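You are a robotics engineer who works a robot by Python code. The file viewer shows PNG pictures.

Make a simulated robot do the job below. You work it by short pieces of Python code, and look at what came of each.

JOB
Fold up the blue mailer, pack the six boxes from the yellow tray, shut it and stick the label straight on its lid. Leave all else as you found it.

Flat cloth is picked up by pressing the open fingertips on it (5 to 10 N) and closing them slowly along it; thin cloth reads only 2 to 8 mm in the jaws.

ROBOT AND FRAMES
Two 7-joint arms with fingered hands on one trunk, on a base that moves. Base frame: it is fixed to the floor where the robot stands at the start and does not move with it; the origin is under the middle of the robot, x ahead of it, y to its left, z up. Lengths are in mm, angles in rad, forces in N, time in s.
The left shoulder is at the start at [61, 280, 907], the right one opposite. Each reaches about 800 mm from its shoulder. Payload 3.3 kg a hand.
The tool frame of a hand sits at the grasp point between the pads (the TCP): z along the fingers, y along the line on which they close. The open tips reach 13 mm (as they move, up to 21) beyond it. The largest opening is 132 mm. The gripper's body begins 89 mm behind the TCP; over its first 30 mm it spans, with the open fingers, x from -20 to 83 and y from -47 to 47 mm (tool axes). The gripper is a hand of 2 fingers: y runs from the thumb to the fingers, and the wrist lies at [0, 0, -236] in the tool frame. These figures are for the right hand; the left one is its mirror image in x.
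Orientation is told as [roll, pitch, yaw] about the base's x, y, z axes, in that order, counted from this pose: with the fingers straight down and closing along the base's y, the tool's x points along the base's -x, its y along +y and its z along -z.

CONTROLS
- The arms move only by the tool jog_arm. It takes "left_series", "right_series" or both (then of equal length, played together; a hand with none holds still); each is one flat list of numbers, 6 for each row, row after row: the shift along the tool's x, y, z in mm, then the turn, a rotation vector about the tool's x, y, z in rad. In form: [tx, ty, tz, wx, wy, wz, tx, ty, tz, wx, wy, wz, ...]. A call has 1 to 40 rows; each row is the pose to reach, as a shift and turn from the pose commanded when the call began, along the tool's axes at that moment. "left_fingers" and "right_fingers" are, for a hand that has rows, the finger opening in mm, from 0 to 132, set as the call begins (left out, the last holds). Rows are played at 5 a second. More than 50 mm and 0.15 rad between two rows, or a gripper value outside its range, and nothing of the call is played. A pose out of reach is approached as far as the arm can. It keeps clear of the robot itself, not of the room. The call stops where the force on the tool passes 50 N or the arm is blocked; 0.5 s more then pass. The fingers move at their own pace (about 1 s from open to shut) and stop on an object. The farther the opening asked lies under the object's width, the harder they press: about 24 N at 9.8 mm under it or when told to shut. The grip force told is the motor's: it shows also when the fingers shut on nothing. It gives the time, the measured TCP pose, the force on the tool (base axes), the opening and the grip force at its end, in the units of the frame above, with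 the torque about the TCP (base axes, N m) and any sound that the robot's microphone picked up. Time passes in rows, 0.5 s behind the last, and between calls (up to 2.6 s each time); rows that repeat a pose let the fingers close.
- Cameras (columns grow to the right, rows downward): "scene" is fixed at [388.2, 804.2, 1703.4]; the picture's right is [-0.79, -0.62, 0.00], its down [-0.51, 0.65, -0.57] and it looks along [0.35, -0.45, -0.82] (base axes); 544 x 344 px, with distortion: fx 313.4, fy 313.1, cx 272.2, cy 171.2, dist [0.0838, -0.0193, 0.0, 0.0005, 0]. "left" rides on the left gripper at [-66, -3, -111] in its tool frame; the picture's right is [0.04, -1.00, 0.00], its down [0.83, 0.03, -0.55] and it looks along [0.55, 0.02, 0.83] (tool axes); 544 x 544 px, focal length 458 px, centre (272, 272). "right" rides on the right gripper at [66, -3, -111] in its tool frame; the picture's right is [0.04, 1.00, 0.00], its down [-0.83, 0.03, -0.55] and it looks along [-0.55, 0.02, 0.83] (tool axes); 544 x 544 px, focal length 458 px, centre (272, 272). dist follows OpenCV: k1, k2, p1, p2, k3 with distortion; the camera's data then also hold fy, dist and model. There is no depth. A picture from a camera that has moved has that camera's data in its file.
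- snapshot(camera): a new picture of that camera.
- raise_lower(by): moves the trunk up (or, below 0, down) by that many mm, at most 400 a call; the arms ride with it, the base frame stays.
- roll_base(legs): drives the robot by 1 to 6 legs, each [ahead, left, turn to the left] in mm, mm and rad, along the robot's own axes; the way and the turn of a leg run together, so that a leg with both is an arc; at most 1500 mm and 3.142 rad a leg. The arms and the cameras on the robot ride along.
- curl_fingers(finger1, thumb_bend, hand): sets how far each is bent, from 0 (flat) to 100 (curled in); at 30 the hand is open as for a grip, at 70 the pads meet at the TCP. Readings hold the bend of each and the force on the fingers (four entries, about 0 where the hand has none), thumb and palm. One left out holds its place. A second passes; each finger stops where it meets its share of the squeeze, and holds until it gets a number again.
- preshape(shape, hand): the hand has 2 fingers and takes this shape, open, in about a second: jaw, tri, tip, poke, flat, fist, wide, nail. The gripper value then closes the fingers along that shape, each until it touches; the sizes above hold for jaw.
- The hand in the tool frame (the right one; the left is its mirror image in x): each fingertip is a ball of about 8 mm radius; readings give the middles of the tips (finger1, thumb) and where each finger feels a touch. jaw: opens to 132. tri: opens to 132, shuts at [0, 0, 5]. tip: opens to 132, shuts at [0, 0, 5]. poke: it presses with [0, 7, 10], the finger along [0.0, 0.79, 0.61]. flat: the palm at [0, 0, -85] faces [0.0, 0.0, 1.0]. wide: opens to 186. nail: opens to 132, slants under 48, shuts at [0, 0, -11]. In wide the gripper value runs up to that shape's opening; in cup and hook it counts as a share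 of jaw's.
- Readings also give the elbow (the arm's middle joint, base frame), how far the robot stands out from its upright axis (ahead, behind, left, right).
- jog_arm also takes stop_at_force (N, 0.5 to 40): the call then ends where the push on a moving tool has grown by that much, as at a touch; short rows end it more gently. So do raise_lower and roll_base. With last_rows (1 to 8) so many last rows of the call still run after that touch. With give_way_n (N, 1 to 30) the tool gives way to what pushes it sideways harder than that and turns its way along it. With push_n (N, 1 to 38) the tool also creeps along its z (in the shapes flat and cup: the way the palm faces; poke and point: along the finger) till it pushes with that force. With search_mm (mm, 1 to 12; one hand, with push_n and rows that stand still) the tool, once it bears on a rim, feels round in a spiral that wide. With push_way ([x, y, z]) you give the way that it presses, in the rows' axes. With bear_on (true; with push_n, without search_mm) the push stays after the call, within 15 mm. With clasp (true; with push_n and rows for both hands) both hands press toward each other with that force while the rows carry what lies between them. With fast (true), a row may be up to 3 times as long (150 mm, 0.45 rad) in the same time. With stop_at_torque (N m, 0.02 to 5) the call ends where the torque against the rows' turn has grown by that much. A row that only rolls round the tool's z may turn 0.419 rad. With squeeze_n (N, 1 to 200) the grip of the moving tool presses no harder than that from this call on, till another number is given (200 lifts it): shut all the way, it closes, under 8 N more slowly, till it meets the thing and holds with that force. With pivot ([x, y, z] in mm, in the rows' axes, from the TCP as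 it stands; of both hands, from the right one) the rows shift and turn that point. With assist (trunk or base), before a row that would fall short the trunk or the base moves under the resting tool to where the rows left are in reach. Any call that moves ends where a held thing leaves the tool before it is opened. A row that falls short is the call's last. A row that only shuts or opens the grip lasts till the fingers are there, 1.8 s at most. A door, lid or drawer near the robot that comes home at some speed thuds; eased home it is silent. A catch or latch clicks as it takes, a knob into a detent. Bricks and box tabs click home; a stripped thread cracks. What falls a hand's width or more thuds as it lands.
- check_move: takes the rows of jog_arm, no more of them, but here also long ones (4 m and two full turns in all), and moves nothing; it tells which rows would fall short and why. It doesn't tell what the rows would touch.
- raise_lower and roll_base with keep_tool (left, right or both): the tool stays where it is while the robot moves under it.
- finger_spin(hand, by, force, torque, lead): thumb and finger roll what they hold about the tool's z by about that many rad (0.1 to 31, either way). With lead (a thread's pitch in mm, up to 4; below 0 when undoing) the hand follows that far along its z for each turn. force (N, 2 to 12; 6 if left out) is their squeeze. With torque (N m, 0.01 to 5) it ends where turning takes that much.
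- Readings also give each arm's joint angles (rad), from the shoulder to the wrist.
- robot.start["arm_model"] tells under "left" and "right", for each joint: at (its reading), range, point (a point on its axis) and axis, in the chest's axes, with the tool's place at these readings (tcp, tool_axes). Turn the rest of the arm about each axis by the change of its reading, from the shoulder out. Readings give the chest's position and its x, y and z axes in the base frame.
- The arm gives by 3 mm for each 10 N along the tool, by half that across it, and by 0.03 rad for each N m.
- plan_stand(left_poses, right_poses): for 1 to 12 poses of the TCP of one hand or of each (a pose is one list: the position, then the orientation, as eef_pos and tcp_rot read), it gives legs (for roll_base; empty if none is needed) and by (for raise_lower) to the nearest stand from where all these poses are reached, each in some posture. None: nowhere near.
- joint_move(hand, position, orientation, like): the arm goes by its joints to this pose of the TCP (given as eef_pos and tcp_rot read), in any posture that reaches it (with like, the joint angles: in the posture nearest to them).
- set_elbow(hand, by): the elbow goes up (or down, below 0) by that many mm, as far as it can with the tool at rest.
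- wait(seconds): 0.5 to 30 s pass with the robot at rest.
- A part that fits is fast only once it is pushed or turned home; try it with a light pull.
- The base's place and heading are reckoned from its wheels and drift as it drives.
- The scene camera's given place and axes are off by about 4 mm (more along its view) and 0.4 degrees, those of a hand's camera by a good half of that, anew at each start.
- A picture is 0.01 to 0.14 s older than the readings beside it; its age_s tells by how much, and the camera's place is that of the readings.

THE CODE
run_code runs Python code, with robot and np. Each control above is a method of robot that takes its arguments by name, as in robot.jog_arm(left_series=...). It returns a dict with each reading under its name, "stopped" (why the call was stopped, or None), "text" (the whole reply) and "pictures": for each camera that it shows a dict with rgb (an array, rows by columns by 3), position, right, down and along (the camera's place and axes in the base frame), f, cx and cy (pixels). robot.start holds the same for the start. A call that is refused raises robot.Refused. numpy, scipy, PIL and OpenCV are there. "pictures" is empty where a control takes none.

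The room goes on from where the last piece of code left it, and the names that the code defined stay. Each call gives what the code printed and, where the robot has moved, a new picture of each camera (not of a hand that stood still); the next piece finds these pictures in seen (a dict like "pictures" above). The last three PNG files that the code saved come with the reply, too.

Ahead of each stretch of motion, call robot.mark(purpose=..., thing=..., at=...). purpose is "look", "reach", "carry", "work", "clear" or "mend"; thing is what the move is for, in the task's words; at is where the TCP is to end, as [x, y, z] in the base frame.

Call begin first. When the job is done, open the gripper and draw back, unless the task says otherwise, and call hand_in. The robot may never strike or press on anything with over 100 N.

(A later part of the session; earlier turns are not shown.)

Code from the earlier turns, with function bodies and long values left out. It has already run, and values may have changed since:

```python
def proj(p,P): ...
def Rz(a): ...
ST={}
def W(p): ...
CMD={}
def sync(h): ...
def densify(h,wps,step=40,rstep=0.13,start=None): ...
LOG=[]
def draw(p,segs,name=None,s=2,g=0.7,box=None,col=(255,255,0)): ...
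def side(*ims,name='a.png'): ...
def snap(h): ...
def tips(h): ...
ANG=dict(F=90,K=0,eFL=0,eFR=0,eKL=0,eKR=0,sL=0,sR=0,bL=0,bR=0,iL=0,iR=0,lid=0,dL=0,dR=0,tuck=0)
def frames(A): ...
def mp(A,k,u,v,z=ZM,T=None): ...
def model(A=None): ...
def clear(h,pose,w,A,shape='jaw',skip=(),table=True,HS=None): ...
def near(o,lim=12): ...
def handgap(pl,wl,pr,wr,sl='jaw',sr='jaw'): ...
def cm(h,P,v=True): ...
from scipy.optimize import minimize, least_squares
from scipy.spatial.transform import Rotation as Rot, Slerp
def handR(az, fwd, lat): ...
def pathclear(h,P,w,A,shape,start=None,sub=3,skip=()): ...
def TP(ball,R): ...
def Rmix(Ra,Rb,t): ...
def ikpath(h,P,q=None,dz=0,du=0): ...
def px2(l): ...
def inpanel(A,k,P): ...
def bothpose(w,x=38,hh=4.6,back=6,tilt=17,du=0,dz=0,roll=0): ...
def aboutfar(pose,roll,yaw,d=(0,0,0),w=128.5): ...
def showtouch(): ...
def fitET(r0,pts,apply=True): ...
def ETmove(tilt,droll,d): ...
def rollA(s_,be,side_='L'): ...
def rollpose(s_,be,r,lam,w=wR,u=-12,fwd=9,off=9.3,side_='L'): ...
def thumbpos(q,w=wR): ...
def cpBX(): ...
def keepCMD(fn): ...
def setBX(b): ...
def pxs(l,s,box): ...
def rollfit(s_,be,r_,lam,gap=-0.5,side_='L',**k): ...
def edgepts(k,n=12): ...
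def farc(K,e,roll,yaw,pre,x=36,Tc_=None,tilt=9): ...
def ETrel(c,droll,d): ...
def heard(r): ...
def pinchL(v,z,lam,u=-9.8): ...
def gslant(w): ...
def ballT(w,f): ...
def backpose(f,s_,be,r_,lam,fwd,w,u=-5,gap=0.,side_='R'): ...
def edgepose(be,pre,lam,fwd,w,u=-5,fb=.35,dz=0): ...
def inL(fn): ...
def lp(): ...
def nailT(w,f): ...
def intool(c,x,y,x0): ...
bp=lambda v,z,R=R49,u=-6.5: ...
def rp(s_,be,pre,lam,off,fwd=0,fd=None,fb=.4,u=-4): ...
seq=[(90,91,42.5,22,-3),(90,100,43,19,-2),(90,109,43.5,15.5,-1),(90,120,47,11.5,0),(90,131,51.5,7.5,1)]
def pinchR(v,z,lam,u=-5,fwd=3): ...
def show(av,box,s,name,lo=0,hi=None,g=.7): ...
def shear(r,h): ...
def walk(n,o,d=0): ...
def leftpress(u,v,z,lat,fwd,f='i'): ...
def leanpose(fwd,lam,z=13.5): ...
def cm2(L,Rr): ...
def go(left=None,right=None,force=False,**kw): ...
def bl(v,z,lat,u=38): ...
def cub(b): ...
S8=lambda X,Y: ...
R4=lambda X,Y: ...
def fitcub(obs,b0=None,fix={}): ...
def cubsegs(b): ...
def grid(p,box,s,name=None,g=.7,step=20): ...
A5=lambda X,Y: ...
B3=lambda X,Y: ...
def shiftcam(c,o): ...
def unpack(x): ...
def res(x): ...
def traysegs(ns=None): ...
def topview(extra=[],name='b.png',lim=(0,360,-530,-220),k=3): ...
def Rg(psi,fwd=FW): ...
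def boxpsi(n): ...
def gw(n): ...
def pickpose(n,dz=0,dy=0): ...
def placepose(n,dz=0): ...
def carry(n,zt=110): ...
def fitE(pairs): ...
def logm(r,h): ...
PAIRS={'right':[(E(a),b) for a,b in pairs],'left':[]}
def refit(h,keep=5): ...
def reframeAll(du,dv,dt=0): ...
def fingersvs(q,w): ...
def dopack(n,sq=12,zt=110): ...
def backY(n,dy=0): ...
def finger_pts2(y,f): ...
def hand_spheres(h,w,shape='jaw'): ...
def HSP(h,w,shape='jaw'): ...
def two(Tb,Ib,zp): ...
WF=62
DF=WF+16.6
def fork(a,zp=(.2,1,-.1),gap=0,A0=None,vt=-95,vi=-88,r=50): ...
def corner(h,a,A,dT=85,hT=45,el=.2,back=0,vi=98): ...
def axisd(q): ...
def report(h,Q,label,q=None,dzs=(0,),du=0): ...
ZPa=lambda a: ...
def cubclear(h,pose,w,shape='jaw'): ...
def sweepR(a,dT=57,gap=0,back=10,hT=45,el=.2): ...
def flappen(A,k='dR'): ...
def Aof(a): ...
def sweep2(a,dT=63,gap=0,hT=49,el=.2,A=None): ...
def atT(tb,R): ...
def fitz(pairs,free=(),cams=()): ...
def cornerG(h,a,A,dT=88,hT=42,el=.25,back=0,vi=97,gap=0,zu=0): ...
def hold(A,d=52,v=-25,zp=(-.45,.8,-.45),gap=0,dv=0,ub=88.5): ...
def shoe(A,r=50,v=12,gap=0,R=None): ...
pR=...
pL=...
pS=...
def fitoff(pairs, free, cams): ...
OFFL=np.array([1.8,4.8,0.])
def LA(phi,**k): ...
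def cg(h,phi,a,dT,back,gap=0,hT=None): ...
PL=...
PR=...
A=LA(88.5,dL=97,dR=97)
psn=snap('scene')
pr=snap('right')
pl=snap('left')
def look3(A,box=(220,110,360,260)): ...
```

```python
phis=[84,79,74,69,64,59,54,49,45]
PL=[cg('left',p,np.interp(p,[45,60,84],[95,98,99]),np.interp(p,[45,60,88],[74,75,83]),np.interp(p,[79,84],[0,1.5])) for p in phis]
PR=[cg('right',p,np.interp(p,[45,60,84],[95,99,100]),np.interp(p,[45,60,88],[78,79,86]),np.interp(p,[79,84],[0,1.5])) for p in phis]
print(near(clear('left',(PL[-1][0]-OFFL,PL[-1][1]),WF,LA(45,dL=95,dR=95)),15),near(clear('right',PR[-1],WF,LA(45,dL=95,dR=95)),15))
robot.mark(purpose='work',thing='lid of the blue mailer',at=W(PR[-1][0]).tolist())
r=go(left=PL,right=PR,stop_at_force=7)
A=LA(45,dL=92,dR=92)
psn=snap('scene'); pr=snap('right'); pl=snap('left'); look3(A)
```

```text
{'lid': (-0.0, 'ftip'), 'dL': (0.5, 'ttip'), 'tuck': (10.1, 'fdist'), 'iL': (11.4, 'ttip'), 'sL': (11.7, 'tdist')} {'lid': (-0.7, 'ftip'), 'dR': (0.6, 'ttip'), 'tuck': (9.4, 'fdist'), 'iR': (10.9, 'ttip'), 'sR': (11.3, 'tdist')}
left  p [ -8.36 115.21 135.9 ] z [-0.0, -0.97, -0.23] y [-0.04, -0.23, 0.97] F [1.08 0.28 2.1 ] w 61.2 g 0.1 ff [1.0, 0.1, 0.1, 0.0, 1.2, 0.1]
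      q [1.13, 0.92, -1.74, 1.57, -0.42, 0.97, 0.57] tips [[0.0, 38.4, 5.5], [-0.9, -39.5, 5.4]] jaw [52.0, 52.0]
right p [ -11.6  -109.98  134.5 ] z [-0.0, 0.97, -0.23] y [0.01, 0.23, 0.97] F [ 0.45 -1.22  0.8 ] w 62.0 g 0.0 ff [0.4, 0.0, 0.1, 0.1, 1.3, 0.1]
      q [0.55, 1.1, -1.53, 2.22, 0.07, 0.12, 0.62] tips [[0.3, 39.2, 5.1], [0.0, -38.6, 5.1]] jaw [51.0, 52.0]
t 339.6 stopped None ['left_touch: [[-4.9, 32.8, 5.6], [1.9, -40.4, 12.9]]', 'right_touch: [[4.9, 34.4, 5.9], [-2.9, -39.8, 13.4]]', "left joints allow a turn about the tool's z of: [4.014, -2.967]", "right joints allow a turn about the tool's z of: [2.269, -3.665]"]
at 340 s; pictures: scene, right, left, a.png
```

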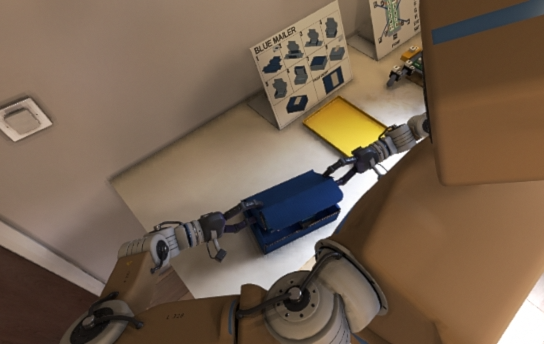

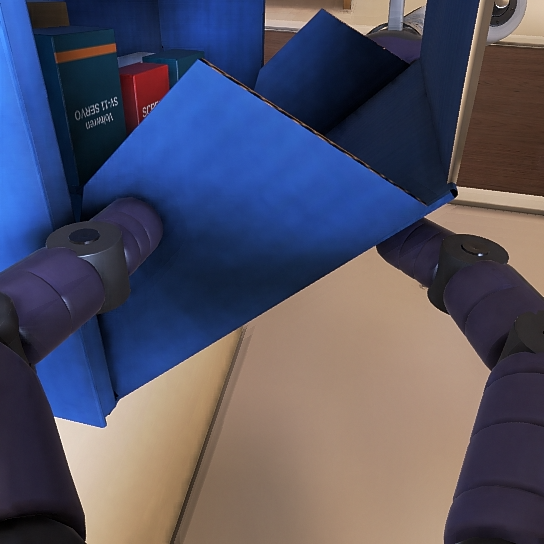

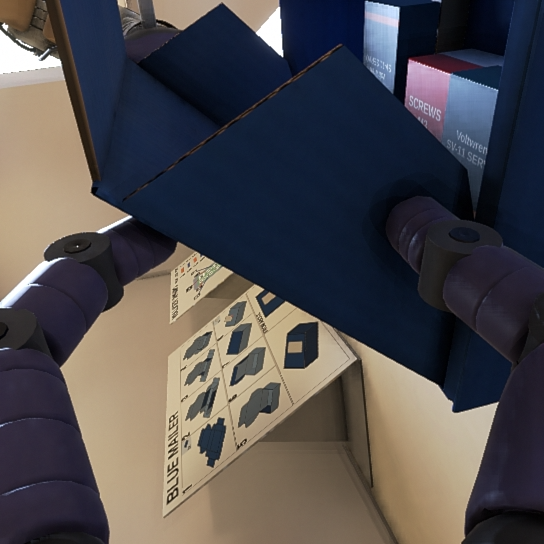

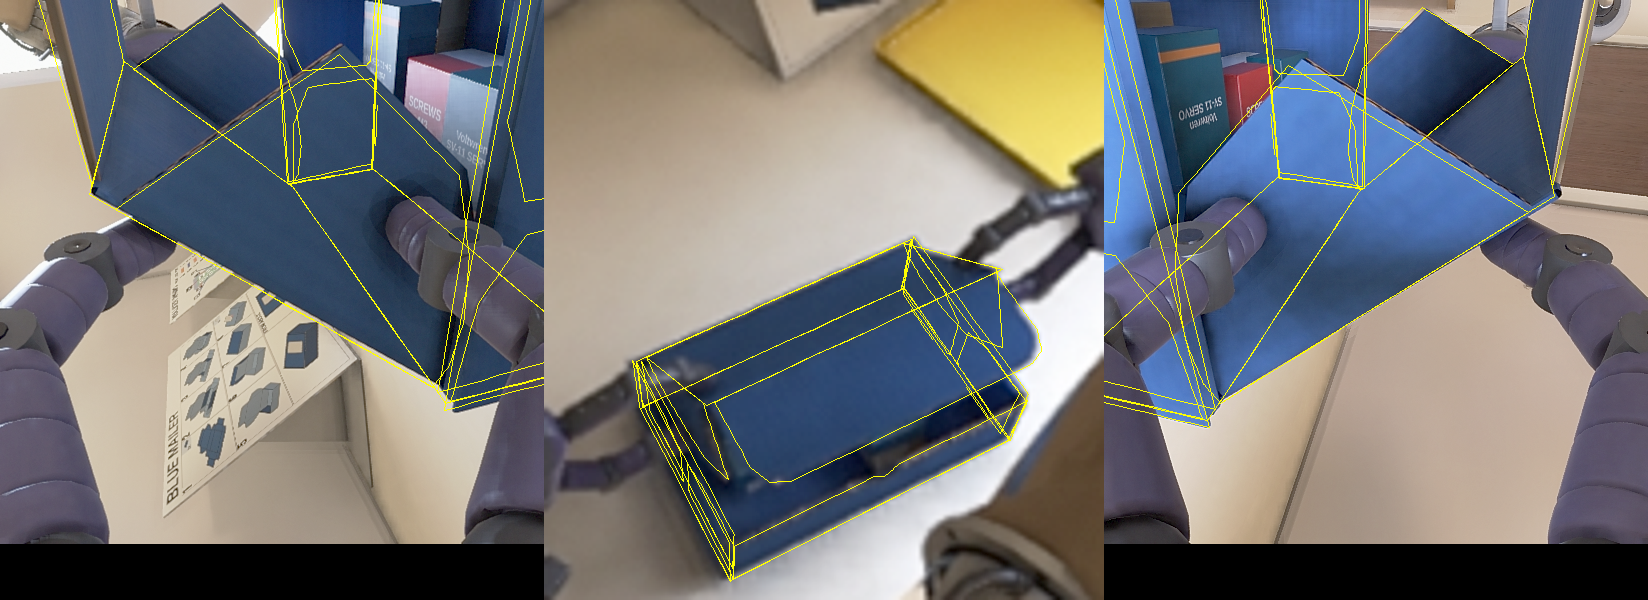

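```python
def pivot_about(q,pt,Rw):
    return (pt+Rw@(q[0]-pt),Rw@q[1])
def Rx_(deg): return Rot.from_rotvec([np.radians(deg),0,0]).as_matrix()
A=LA(44,dL=88,dR=88)
cl,cr=CMD['left'],CMD['right']
il=cl[0]+cl[1]@ballT(WF,'i'); ir=cr[0]+cr[1]@ballT(WF,'i')
nrm=np.array([.707,0,.707])
L1=pivot_about(cl,il,Rx_(9)); L1=(L1[0]-nrm*2,L1[1]); R1=pivot_about(cr,ir,Rx_(-9)); R1=(R1[0]-nrm*2,R1[1])
print('thumbs',np.round(L1[0]+L1[1]@ballT(WF,'t')),np.round(R1[0]+R1[1]@ballT(WF,'t')))
def twoI(I,Tdir,zp):
    I=np.array(I,float); t=np.array(Tdir,float)-I; return two(I+t/np.linalg.norm(t)*DF,I,zp)[0]
H0=hold(LA(42)); H5=hold(LA(42),gap=6)
Q=[R1,(R1[0]+[10,-6,2],R1[1]),twoI([32,-104,156],[52,-138,85],(-.2,1,-.35)),twoI([60,-98,128],[102,-125,66],(-.35,.9,-.4)),twoI([58,-62,120],[100,-72,54],(-.42,.83,-.44)),H5,H0]
PR=densify('right',Q,step=28,rstep=.12); print(len(PR),ikpath('right',PR)[:2])
for i,q in enumerate(PR): print(i,np.round(q[0]),near(clear('right',q,WF,A),14))
```

```text
thumbs [ -5. 132.  98.] [ -12. -127.   97.]
15 (0.18, 0.0)
0 [ -11. -114.  135.] {'lid': (0.7, 'ftip'), 'dR': (0.9, 'ttip'), 'tuck': (10.3, 'fdist'), 'sR': (12.1, 'ttip'), 'iR': (13.0, 'ttip')}
1 [ -12. -116.  136.] {'lid': (-0.4, 'ftip'), 'dR': (4.2, 'fdist'), 'tuck': (9.6, 'fdist')}
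2 [  -2. -122.  138.] {'lid': (8.0, 'ftip'), 'dR': (9.1, 'ftip')}
3 [  13. -123.  133.] {'lid': (12.0, 'ftip'), 'dR': (13.0, 'ftip')}
4 [  28. -124.  128.] {'sR': (13.9, 'ttip')}
5 [  42. -125.  124.] {'sR': (12.3, 'ttip')}
6 [  56. -122.  116.] {'sR': (5.6, 'ttip'), 'eKR': (10.1, 'ttip'), 'K': (10.4, 'ttip'), 'iR': (10.8, 'ttip')}
7 [  69. -119.  108.] {'sR': (3.2, 'ttip'), 'K': (5.4, 'ttip'), 'eKR': (5.9, 'ttip'), 'iR': (10.0, 'ttip'), 'lid': (12.4, 'ttip'), 'dR': (13.1, 'ttip')}
8 [  82. -115.  100.] {}
9 [  82. -101.   96.] {}
10 [ 81. -86.  93.] {}
11 [ 81. -71.  89.] {'lid': (11.8, 'ftip')}
12 [ 77. -50.  89.] {'lid': (8.0, 'ftip'), 'K': (11.7, 'ttip')}
13 [ 74. -29.  89.] {'lid': (4.2, 'ftip'), 'K': (8.9, 'ttip')}
14 [ 69. -29.  84.] {'lid': (-1.8, 'ftip'), 'K': (2.9, 'ttip')}
at 340 s; pictures: none, as the robot has not moved
```

```python
Q=[R1,(R1[0]+[10,-7,2],R1[1]),twoI([32,-106,156],[52,-146,88],(-.2,1,-.35)),twoI([56,-106,134],[96,-143,74],(-.3,.9,-.4)),twoI([60,-90,124],[108,-112,62],(-.38,.87,-.42)),twoI([57,-58,120],[101,-66,54],(-.42,.83,-.44)),H5,H0]
PR=densify('right',Q,step=30,rstep=.13); PL=densify('left',[L1],rstep=.13)
print(len(PR),len(PL),pathclear('right',PR[3:-2],WF,A,'jaw',start=PR[2]))
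robot.mark(purpose='reach',thing='lid of the blue mailer, near its hinge',at=W(H0[0]).tolist())
r=go(left=PL,right=PR)
A=LA(42,dL=88,dR=88)
psn=snap('scene'); pr=snap('right'); pl=snap('left'); look3(A)
```

```text
16 2 (6.8, ('lid', 'ftip', 10))
left  p [ -9.36 121.69 136.3 ] z [0.0, -0.93, -0.37] y [-0.04, -0.37, 0.93] F [-0.3   0.41  0.6 ] w 60.7 g 0.0 ff [0.3, 0.1, 0.0, 0.1, 0.0, 0.0]
      q [1.24, 0.97, -1.76, 1.7, -0.52, 0.81, 0.59] tips [[-0.1, 37.6, 5.8], [0.1, -39.8, 3.3]] jaw [52.0, 51.0]
right p [ 68.92 -25.8   84.1 ] z [-0.51, 0.79, -0.35] y [-0.57, 0.0, 0.82] F [2.38 1.53 2.7 ] w 63.3 g 0.0 ff [3.3, 0.0, 0.0, 0.1, 0.0, 0.0]
      q [1.09, 0.47, -1.63, 1.26, -0.6, 0.77, 0.07] tips [[-0.3, 40.1, 5.5], [-0.9, -39.2, 4.1]] jaw [50.0, 51.0]
t 343.4 stopped None ['left_touch: [[-4.8, 33.5, 7.8], -]', 'right_touch: [[5.7, 40.9, 14.1], -]', "left joints allow a turn about the tool's z of: [3.84, -2.618]", "right joints allow a turn about the tool's z of: [3.491, -3.84]"]
at 343 s; pictures: scene, right, left, a.png
```

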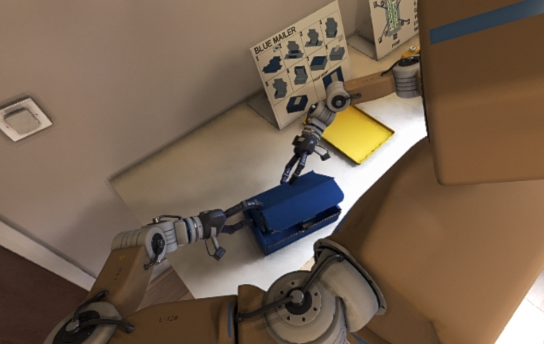

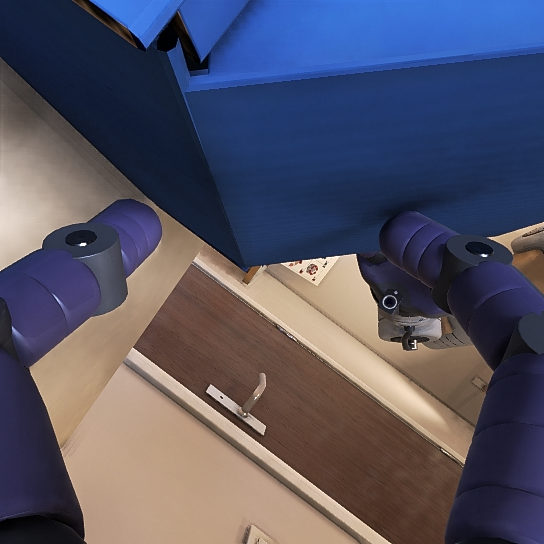

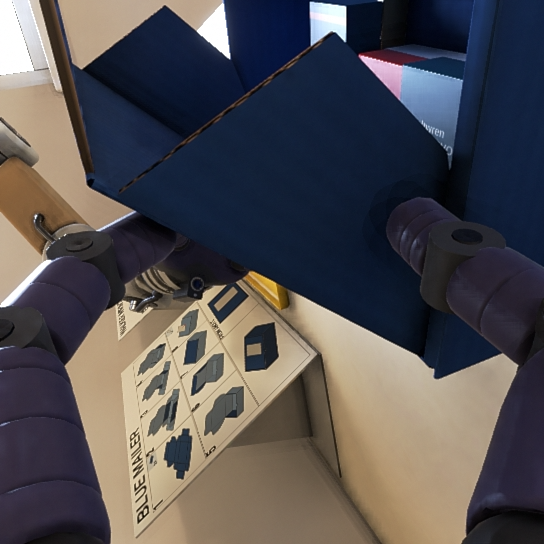

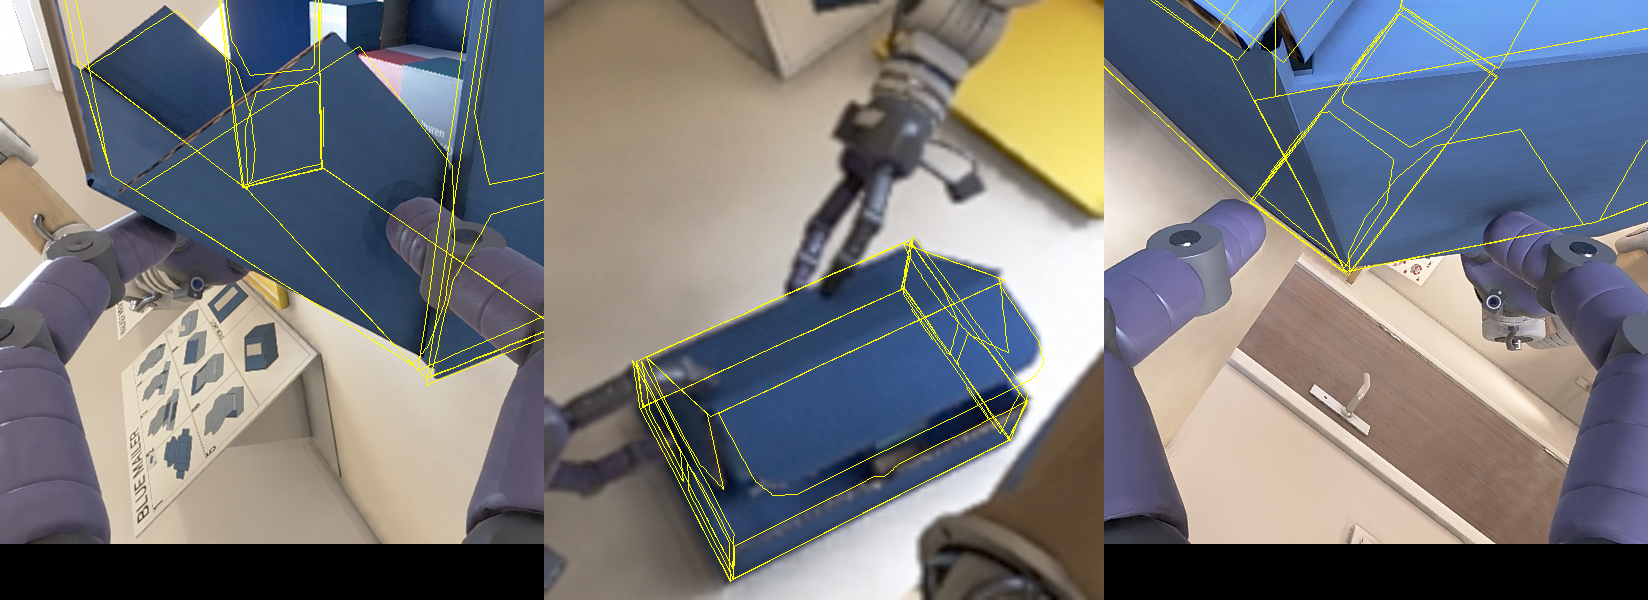

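```python
import cv2
def scn(i): return LOG[i]['pictures']['scene']['rgb']
a_,b_=scn(-2),psn['rgb']
def shiftpx(a,b,box):
    x0,y0,x1,y1=box; A_=cv2.resize(a[y0:y1,x0:x1].astype(np.float32).mean(2),None,fx=8,fy=8,interpolation=cv2.INTER_CUBIC); B_=cv2.resize(b[y0-3:y1+3,x0-3:x1+3].astype(np.float32).mean(2),None,fx=8,fy=8,interpolation=cv2.INTER_CUBIC)
    m=cv2.matchTemplate(B_,A_,cv2.TM_CCOEFF_NORMED); _,v,_,l=cv2.minMaxLoc(m); return (np.array(l)/8-3).tolist(),round(v,3)
print(shiftpx(a_,b_,(328,207,346,224)),shiftpx(a_,b_,(258,244,274,256)))
def shoe2(A,R,w,r=50,v=-5,gap=0):
    b=mp(A,'tuck',297.9+r,v,z=-8.5-gap); return (b-R@ballT(w,'t'),R)
seq=((44,47,50),(40,70,50),(35,90,50),(30,102,50),(25,105,50),(21,103,41))
Jl=ST['left_joint angles']
for w in (62,20):
  for lat in (25,35,45):
    R=handR(0,0,-lat); S=[shoe2(LA(p,tuck=a),R,w,r) for p,a,r in seq]
    P=densify('left',[(CMD['left'][0]+[-10,30,30],CMD['left'][1]),(np.array([-65,70,225.]),Rmix(CMD['left'][1],R,.7))]+S,step=50,rstep=.15)
    print(w,lat,ikpath('left',P)[:2],min(axisd(s) for s in S),[near(clear('left',s,w,LA(p,tuck=a,dL=88,dR=88)),10) for s,(p,a,r) in zip(S,seq)][::1],handgap(S[-1],w,hold(LA(21)),WF))
```

```text
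Traceback (most recent call last):
  File "code261", line 4, in <module>
    a_,b_=scn(-2),psn['rgb']
          ~~~^^^^
  File "code261", line 3, in scn
    def scn(i): return LOG[i]['pictures']['scene']['rgb']
                       ~~~~~~~~~~~~~~~~~~^^^^^^^^^
KeyError: 'scene'
at 343 s; pictures: none, as the robot has not moved
```

```python
print(shiftpx if 'shiftpx' in globals() else None, [k for k in LOG[-2]['pictures']])
import cv2
def shiftpx(a,b,box):
    x0,y0,x1,y1=box; A_=cv2.resize(a[y0:y1,x0:x1].astype(np.float32).mean(2),None,fx=8,fy=8,interpolation=cv2.INTER_CUBIC); B_=cv2.resize(b[y0-3:y1+3,x0-3:x1+3].astype(np.float32).mean(2),None,fx=8,fy=8,interpolation=cv2.INTER_CUBIC)
    m=cv2.matchTemplate(B_,A_,cv2.TM_CCOEFF_NORMED); _,v,_,l=cv2.minMaxLoc(m); return (np.array(l)/8-3).tolist(),round(v,3)
a_,b_=pS[0][0]['rgb'],psn['rgb']
print(shiftpx(a_,b_,(330,209,346,224)),shiftpx(a_,b_,(258,246,274,256)))
def shoe2(A,R,w,r=50,v=-5,gap=0):
    b=mp(A,'tuck',297.9+r,v,z=-8.5-gap); return (b-R@ballT(w,'t'),R)
seq=((44,47,50),(40,70,50),(35,90,50),(30,102,50),(25,105,50),(21,103,41))
for w in (62,20):
  for lat in (25,35,45):
    R=handR(0,0,-lat); S=[shoe2(LA(p,tuck=a),R,w,r) for p,a,r in seq]
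    P=densify('left',[(CMD['left'][0]+[-10,30,30],CMD['left'][1]),(np.array([-65,70,225.]),Rmix(CMD['left'][1],R,.7))]+S,step=50,rstep=.15)
    print(w,lat,ikpath('left',P)[:2],min(axisd(s) for s in S),[near(clear('left',s,w,LA(p,tuck=a,dL=88,dR=88)),10) for s,(p,a,r) in zip(S,seq)][::1],handgap(S[-1],w,hold(LA(21)),WF))
```

```text
None []
([0.375, 0.5], 0.974) ([-0.75, 2.625], 0.786)
62 25 (0.09, 0.0) 247 [{'tuck': (0.5, 'ttip')}, {'tuck': (0.5, 'ttip')}, {'tuck': (0.5, 'ttip')}, {'tuck': (0.5, 'ttip')}, {'tuck': (0.5, 'ttip'), 'lid': (6.1, 'tprox'), 'F': (8.1, 'ttip')}, {'tuck': (0.5, 'ttip'), 'lid': (3.1, 'tprox'), 'F': (6.6, 'ttip')}] (95.1, 'tdist', 'ftip')
62 35 (0.08, 0.0) 274 [{'tuck': (0.5, 'ttip')}, {'tuck': (0.5, 'ttip')}, {'tuck': (0.5, 'ttip')}, {'tuck': (0.5, 'ttip')}, {'tuck': (0.5, 'ttip'), 'lid': (6.3, 'tprox'), 'F': (8.1, 'ttip')}, {'tuck': (0.5, 'ttip'), 'lid': (3.1, 'tprox'), 'F': (6.6, 'ttip')}] (95.3, 'ttip', 'ftip')
62 45 (0.08, 0.0) 302 [{'tuck': (0.5, 'ttip')}, {'tuck': (0.5, 'ttip')}, {'tuck': (0.5, 'ttip')}, {'tuck': (0.5, 'ttip')}, {'tuck': (0.5, 'ttip'), 'lid': (6.0, 'tprox'), 'F': (8.1, 'ttip')}, {'tuck': (0.5, 'ttip'), 'lid': (3.3, 'tprox'), 'F': (6.6, 'ttip')}] (95.3, 'ttip', 'ftip')
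20 25 (0.08, 0.0) 260 [{'tuck': (0.5, 'ttip')}, {'tuck': (0.5, 'ttip')}, {'tuck': (0.5, 'ttip')}, {'tuck': (0.5, 'ttip')}, {'tuck': (0.5, 'ttip'), 'lid': (6.0, 'tprox'), 'F': (8.1, 'ttip')}, {'tuck': (0.5, 'ttip'), 'lid': (3.3, 'tprox'), 'F': (6.6, 'ttip')}] (93.6, 'ftip', 'ftip')
20 35 (0.09, 0.0) 287 [{'tuck': (0.5, 'ttip')}, {'tuck': (0.5, 'ttip')}, {'tuck': (0.5, 'ttip')}, {'tuck': (0.5, 'ttip')}, {'tuck': (0.5, 'ttip'), 'lid': (6.3, 'tprox'), 'F': (8.1, 'ttip')}, {'tuck': (0.3, 'tprox'), 'lid': (3.1, 'tprox'), 'F': (6.6, 'ttip')}] (93.5, 'ftip', 'ftip')
20 45 (0.09, 0.0) 314 [{'tuck': (0.5, 'ttip')}, {'tuck': (0.5, 'ttip')}, {'tuck': (0.5, 'ttip')}, {'tuck': (0.5, 'ttip')}, {'tuck': (-0.6, 'tprox'), 'lid': (6.3, 'tprox'), 'F': (8.1, 'ttip')}, {'tuck': (-1.0, 'tprox'), 'lid': (3.1, 'tprox'), 'F': (6.6, 'ttip')}] (93.7, 'ftip', 'ftip')
at 343 s; pictures: none, as the robot has not moved
```

```python
reframeAll(-2,0,0)
RSH=handR(0,0,-43); A=LA(44.5,tuck=47,dL=88,dR=88)
def offL(q): return (q[0]+OFFL,q[1])
def atTL(tb,R): return (np.array(tb,float)+OFFL-R@ballT(WF,'t'),R)
cl=CMD['left']; S0=offL(shoe2(A,RSH,WF,50,gap=7))
Q=[(cl[0]+[1,6,12],cl[1]),atTL([-25,138,150],Rmix(cl[1],RSH,.2)),atTL([-58,122,196],Rmix(cl[1],RSH,.55)),atTL([-73,60,202],Rmix(cl[1],RSH,.9)),S0]
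PLs=densify('left',Q,step=36,rstep=.13); m,e,J=ikpath('left',PLs); print(len(PLs),m,e,np.round(np.array(J)[:,3],2))
for i,q in enumerate(PLs): print(i,np.round(q[0]),near(clear('left',(q[0]-OFFL,q[1]),WF,A),14))
cm('left',PLs)
```

```text
9 0.07 0.0 [1.68 1.79 1.9  2.07 2.22 2.33 2.42 2.44 2.44]
0 [ -4. 127. 148.] {'lid': (9.8, 'ftip'), 'dL': (10.9, 'ftip'), 'tuck': (13.5, 'ftip')}
1 [-14. 128. 168.] {}
2 [-25. 129. 187.] {}
3 [-41. 119. 209.] {}
4 [-57. 108. 231.] {}
5 [-64.  74. 232.] {}
6 [-71.  41. 234.] {}
7 [-75.   8. 228.] {'tuck': (12.5, 'ttip')}
8 [-78. -26. 222.] {'tuck': (7.5, 'ttip')}
check left : every row is in reach
at 343 s; pictures: scene
```

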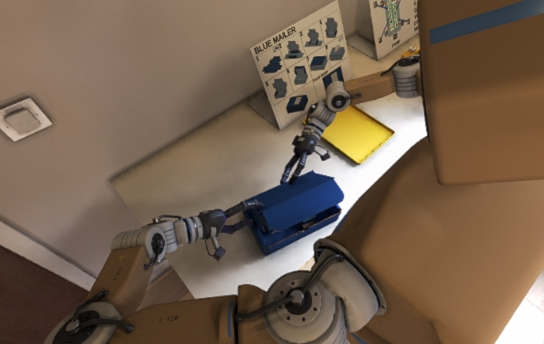

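```python
robot.mark(purpose='reach',thing='tuck flap of the blue mailer',at=W(S0[0]).tolist())
r=go(left=PLs)
psn=snap('scene'); pr=snap('right'); pl=snap('left'); look3(A)
```

```text
left  p [-77.44 -25.48 223.1 ] z [-0.0, -0.69, -0.72] y [-0.0, -0.72, 0.69] F [-0.37 -0.39 -0.2 ] w 62.1 g 0.0 ff [0.0, 0.1, 0.1, 0.0, 0.1, 0.0]
      q [1.65, 0.62, -1.61, 2.46, -0.77, 0.02, 1.59] tips [[-0.2, 39.2, 4.8], [0.1, -39.8, 3.3]] jaw [51.0, 51.0]
right p [ 71.01 -27.19  84.8 ] z [-0.51, 0.79, -0.34] y [-0.56, -0.0, 0.83] F [1.77 0.7  3.6 ] w 61.5 g 0.0 ff [4.3, 0.1, 0.0, 0.0, 0.0, 0.0]
      q [1.09, 0.48, -1.62, 1.27, -0.6, 0.77, 0.07] tips [[0.4, 38.1, 5.1], [-0.9, -39.2, 4.1]] jaw [52.0, 51.0]
t 346.4 stopped None ['right_touch: [[4.8, 38.8, 13.7], -]', "left joints allow a turn about the tool's z of: [4.538, -1.396]"]
at 346 s; pictures: scene, left, a.png
```

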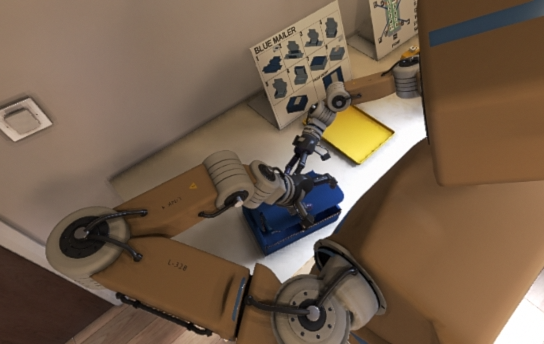

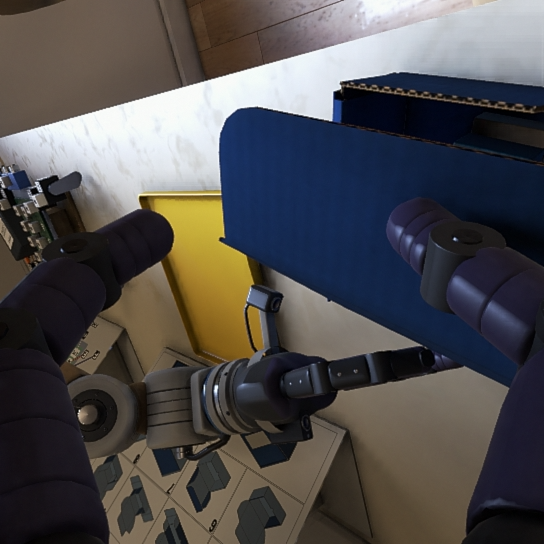

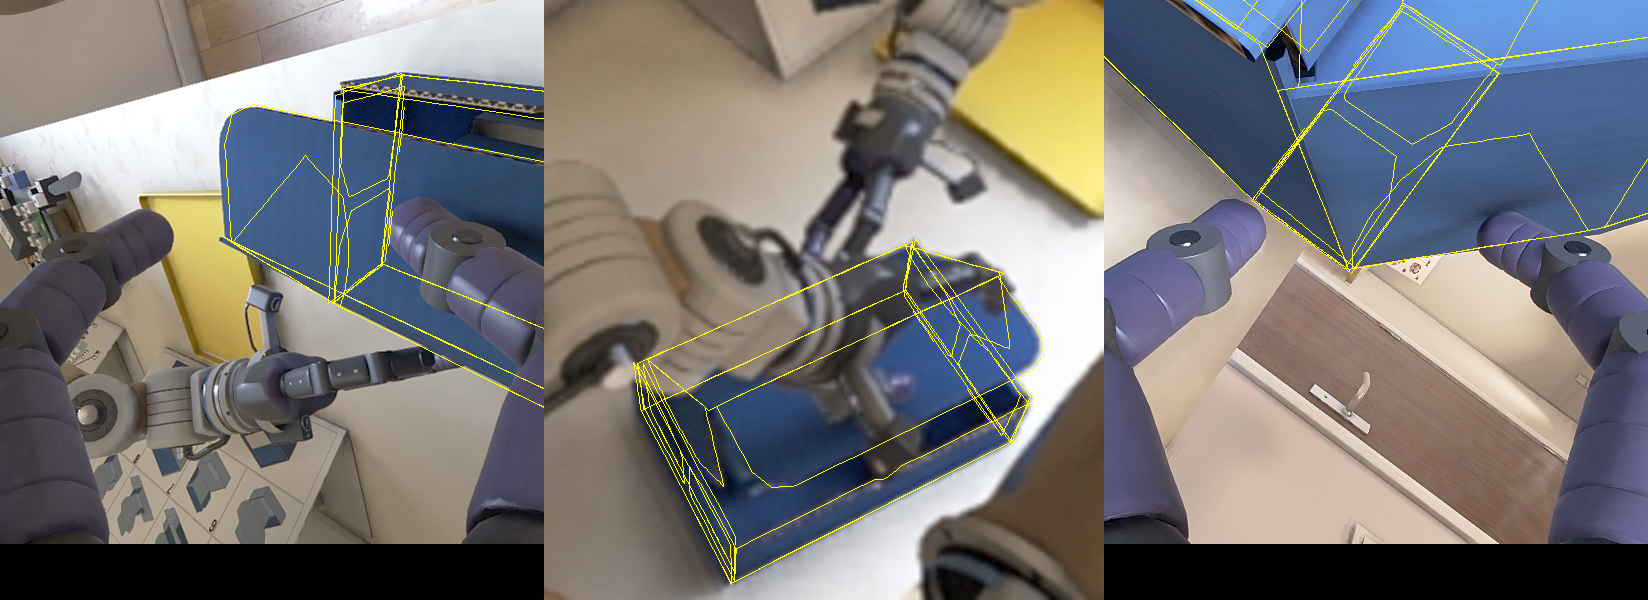

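```python
seq=[(44.5,47),(43.5,54),(42,62),(40.5,70),(39,78),(37,86),(35,93),(33,99),(31,103)]
PL=[offL(shoe2(LA(p,tuck=a),RSH,WF,50)) for p,a in seq]
PR=[hold(LA(p-2.0),d=53) for p,a in seq]
print([np.round(q[0]).tolist() for q in PR[:2]],np.round(CMD['right'][0]))
robot.mark(purpose='work',thing='tuck flap and lid of the blue mailer',at=W(PL[-1][0]).tolist())
r=go(left=PL,right=PR)
A=LA(31,tuck=103,dL=88,dR=88)
psn=snap('scene'); pr=snap('right'); pl=snap('left'); look3(A)
```

```text
[[69.0, -29.0, 85.0], [68.0, -29.0, 85.0]] [ 71. -29.  84.]
left  p [-76.27 -26.59 136.6 ] z [-0.0, -0.69, -0.73] y [0.0, -0.73, 0.69] F [-2.14  0.12  0.7 ] w 62.3 g 0.0 ff [0.1, 0.0, 0.0, 0.1, 3.4, 0.0]
      q [1.4, 0.6, -1.76, 2.32, -0.7, -0.14, 1.28] tips [[-0.2, 39.2, 4.8], [-0.3, -40.0, 4.9]] jaw [51.0, 51.0]
right p [ 65.65 -28.22  78.6 ] z [-0.45, 0.78, -0.43] y [-0.68, 0.01, 0.73] F [ 1.1  -0.48  0.7 ] w 62.2 g 0.1 ff [1.0, 0.0, 0.1, 0.1, 0.4, 0.0]
      q [1.09, 0.53, -1.62, 1.42, -0.57, 0.59, 0.02] tips [[0.0, 38.4, 4.8], [-0.9, -39.2, 4.1]] jaw [51.0, 51.0]
t 348.8 stopped None ['left_touch: [-, [4.6, -42.8, 12.1]]', 'right_touch: [[5.4, 39.6, 15.2], [5.3, -34.3, 8.4]]', "left joints allow a turn about the tool's z of: [4.189, -1.745]", "right joints allow a turn about the tool's z of: [3.491, -3.491]"]
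at 349 s; pictures: scene, right, left, a.png
```

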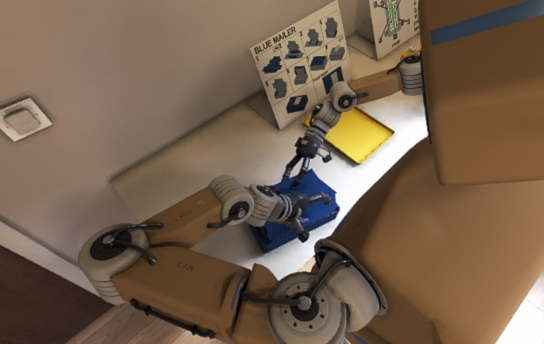

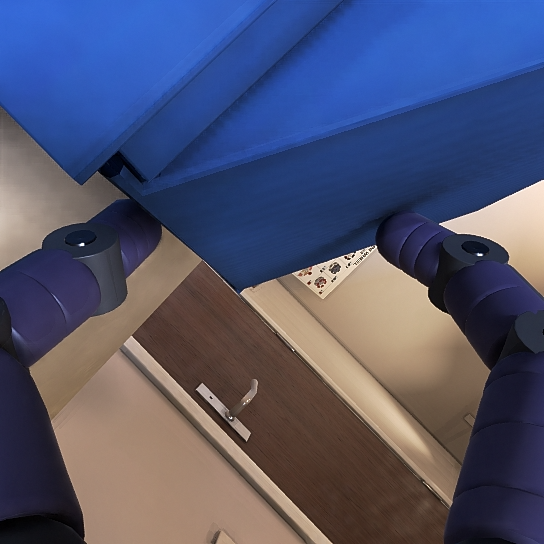

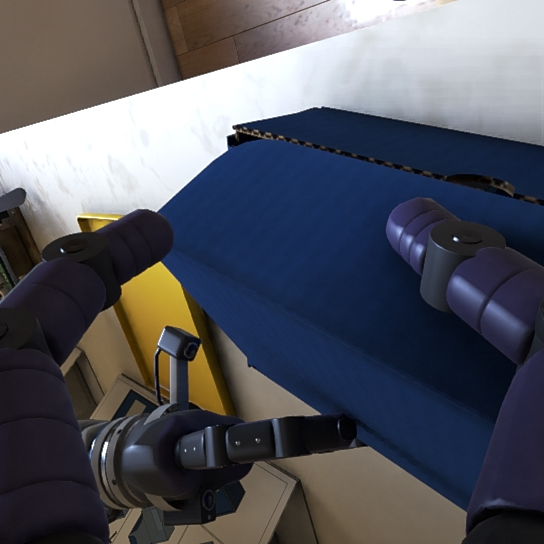

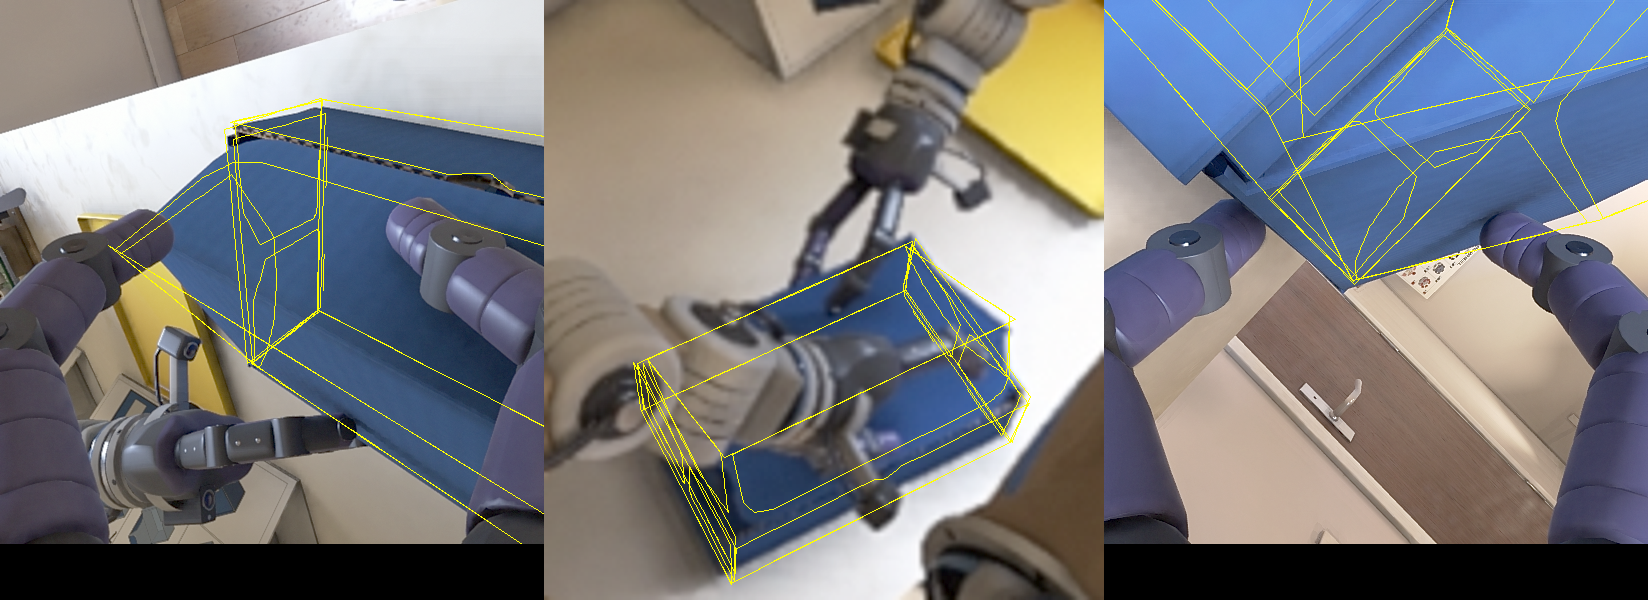

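```python
grid(pl,(200,90,544,260),5,g=.45,step=20,name='a.png')
side(grid(pr,(40,100,300,320),3,g=.6,step=20),grid(psn,(290,160,350,230),10,g=.55,step=10),name='b.png')
```

```text
at 349 s; pictures: a.png, b.png
```

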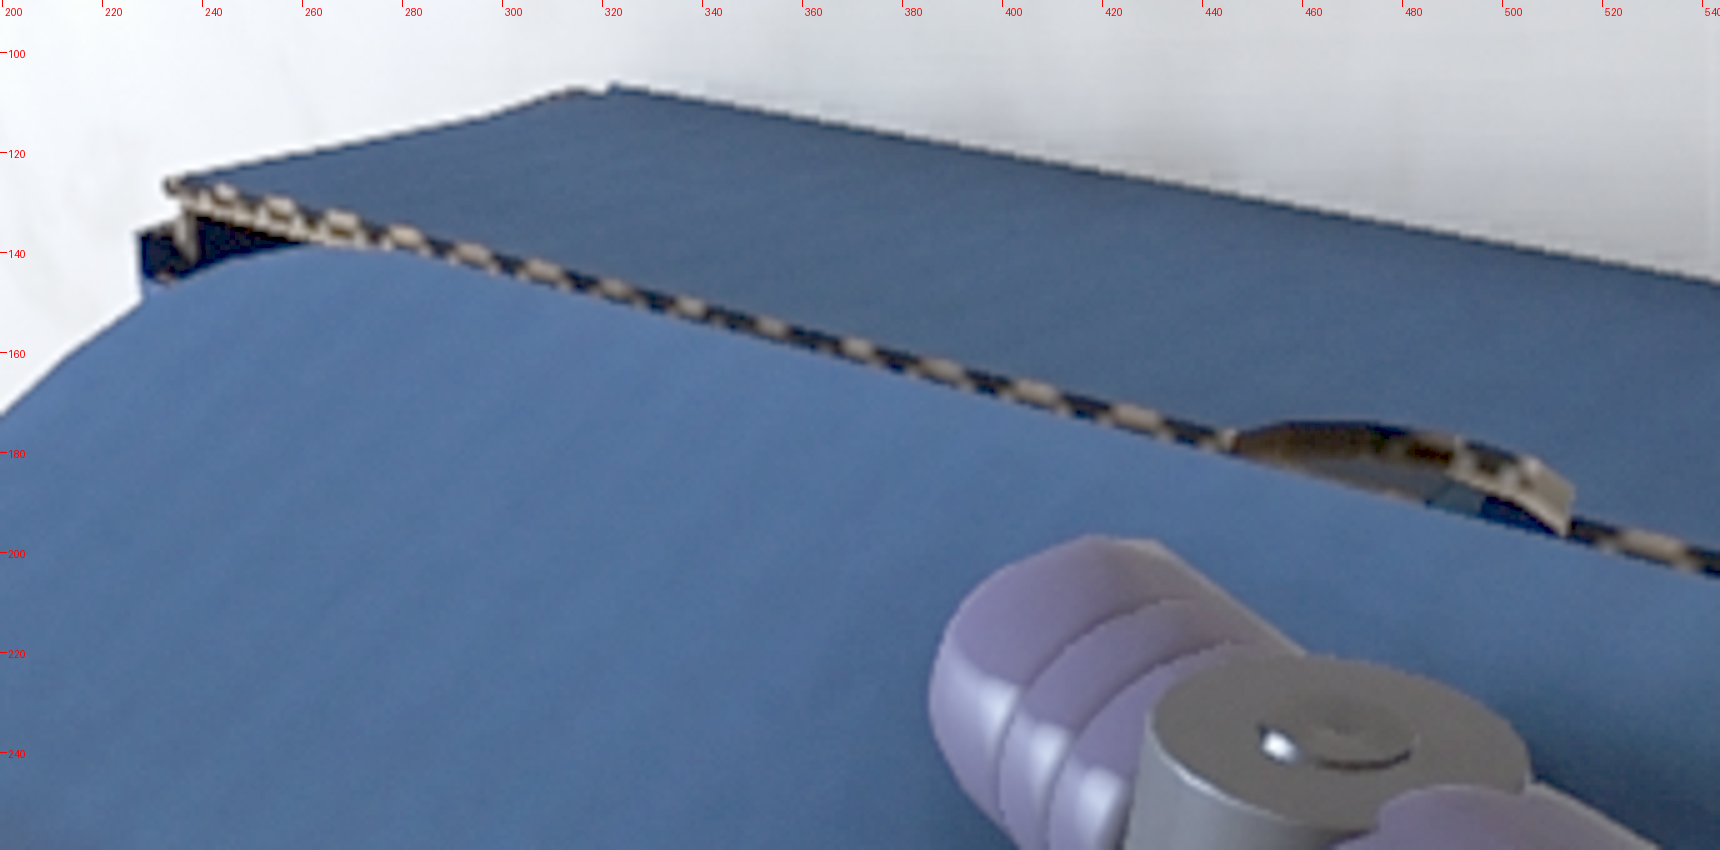

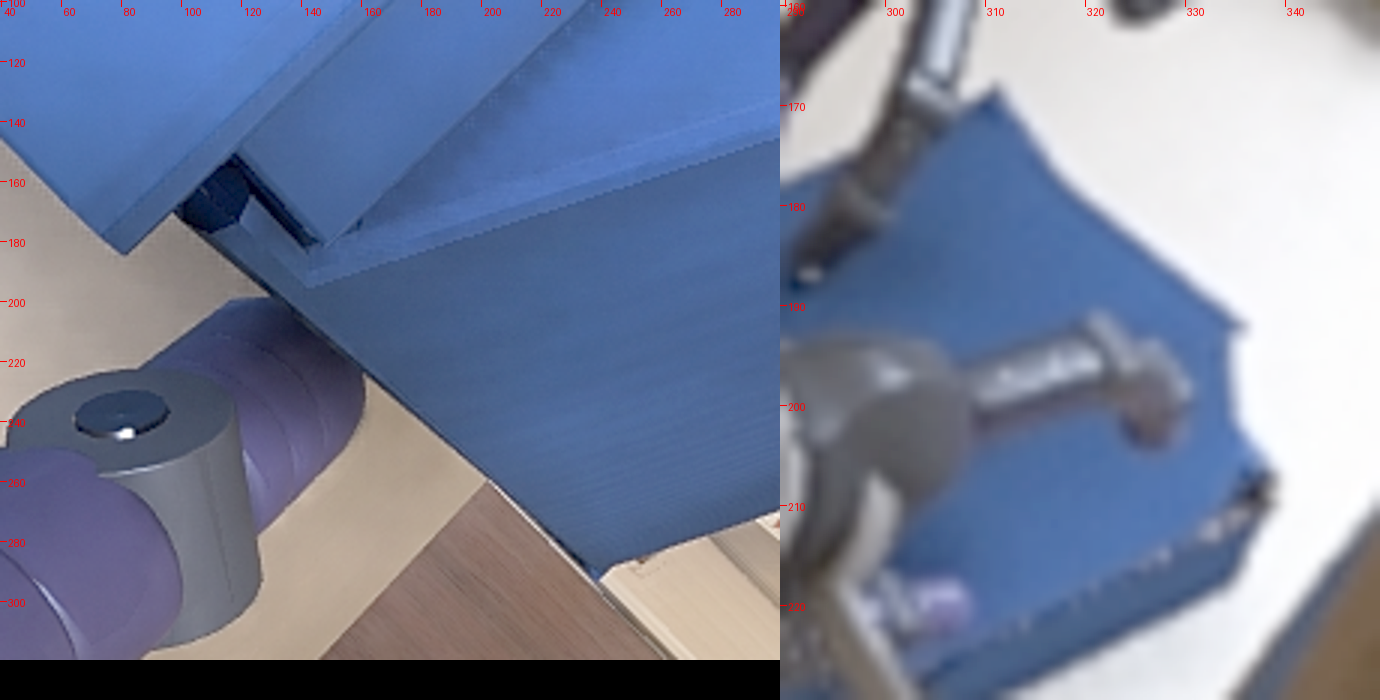

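```python
cl=CMD['left']
PL=[(cl[0]+[3.5,0,0],cl[1]),(cl[0]+[7,0,-1],cl[1]),(cl[0]+[8,0,-5],cl[1])]
robot.mark(purpose='work',thing='tuck flap of the blue mailer',at=W(PL[-1][0]).tolist())
r=go(left=PL)
psn=snap('scene'); pr=snap('right'); pl=snap('left')
grid(pl,(200,90,544,260),5,g=.45,step=20,name='a.png')
```

```text
left  p [-67.62 -26.03 132.3 ] z [-0.0, -0.68, -0.73] y [0.0, -0.73, 0.68] F [-4.49  0.91  4.  ] w 62.5 g 0.1 ff [0.0, 0.1, 0.1, 0.1, 5.0, 0.1]
      q [1.4, 0.6, -1.76, 2.28, -0.7, -0.12, 1.26] tips [[-0.2, 39.2, 4.8], [-0.3, -40.0, 4.9]] jaw [51.0, 51.0]
right p [ 65.78 -28.27  78.7 ] z [-0.45, 0.78, -0.43] y [-0.68, 0.01, 0.73] F [ 2.6  -1.12  1.  ] w 62.1 g 0.1 ff [0.0, 0.1, 0.1, 0.1, 1.9, 0.0]
      q [1.1, 0.53, -1.62, 1.42, -0.57, 0.59, 0.02] tips [[0.0, 38.4, 4.8], [0.0, -40.1, 5.1]] jaw [51.0, 51.0]
t 350.0 stopped None ['left_touch: [-, [6.0, -41.8, 7.1]]', 'right_touch: [-, [3.4, -35.1, 8.2]]', "left joints allow a turn about the tool's z of: [4.189, -1.745]"]
at 350 s; pictures: scene, left, a.png
```

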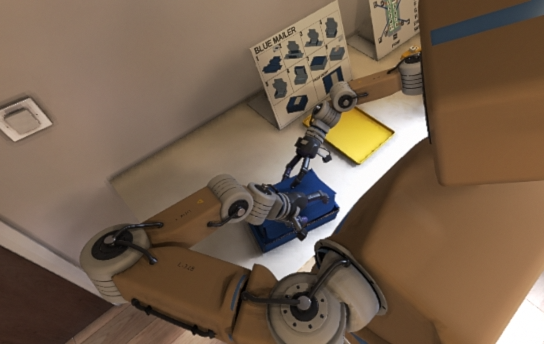

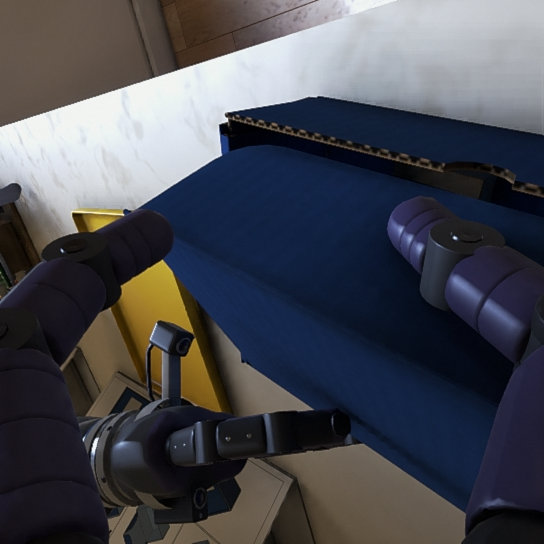

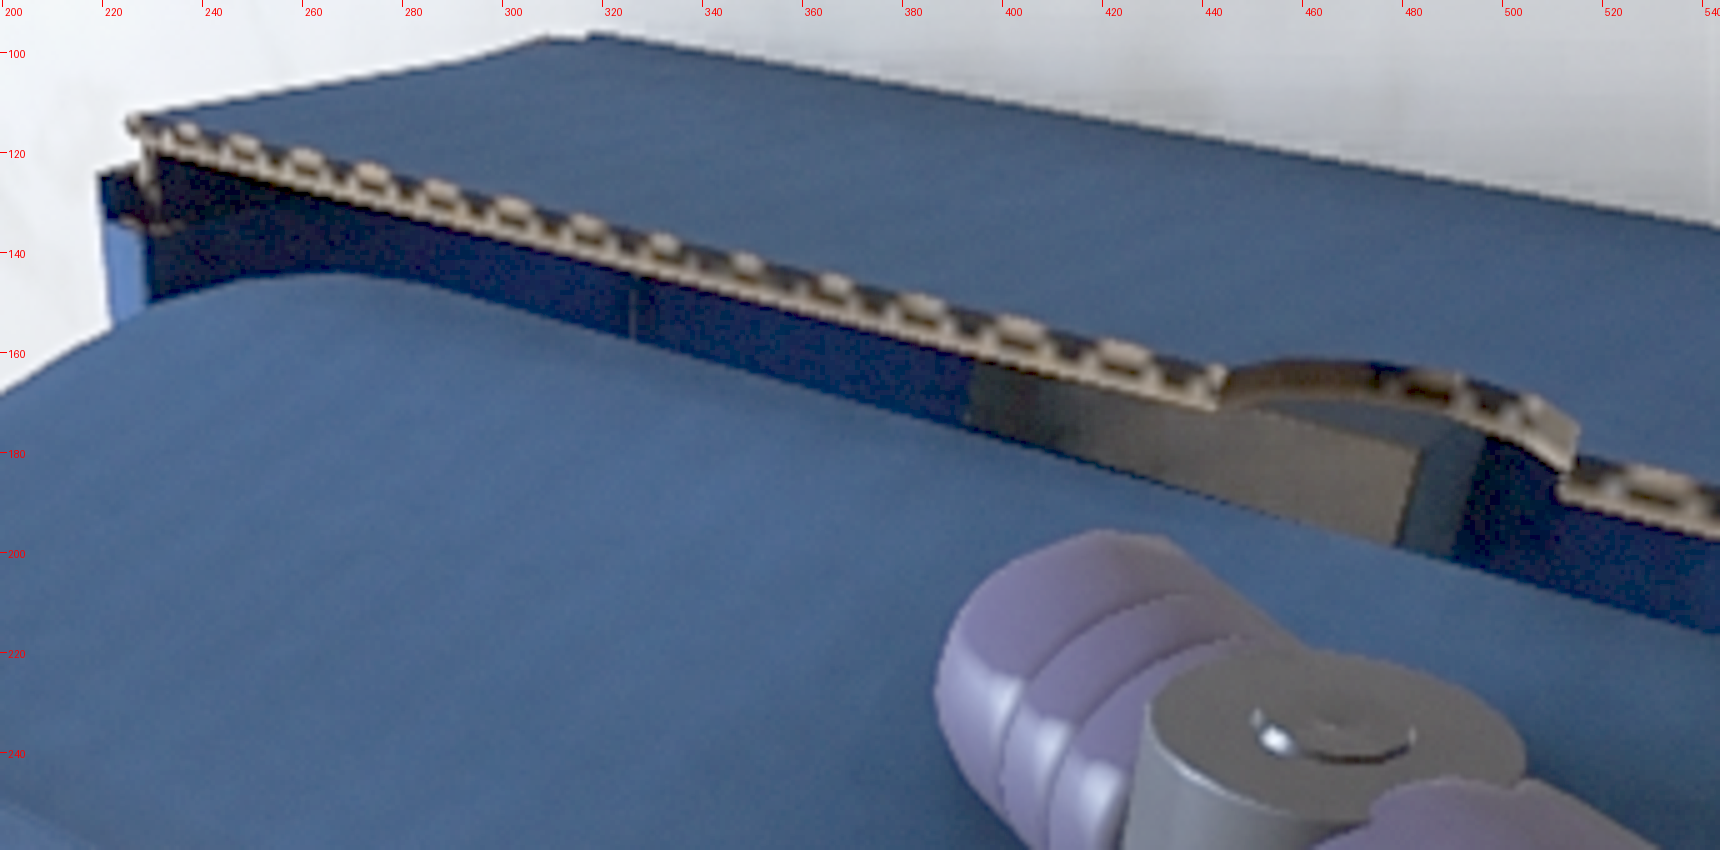

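```python
side(grid(pr,(40,100,300,320),3,g=.6,step=20),grid(psn,(290,160,350,230),10,g=.55,step=10),name='b.png')
grid(pr,(272,0,544,272),3,g=.6,step=20,name='c.png')
print(np.round(tips('left'),1),np.round(tips('right'),1))
```

```text
[[-67.7 -57.9 155.6]
 [-68.1  -0.2 101.3]] [[ 37.4 -24.2 104.6]
 [ 90.9 -24.7  47.2]]
at 350 s; pictures: b.png, c.png
```

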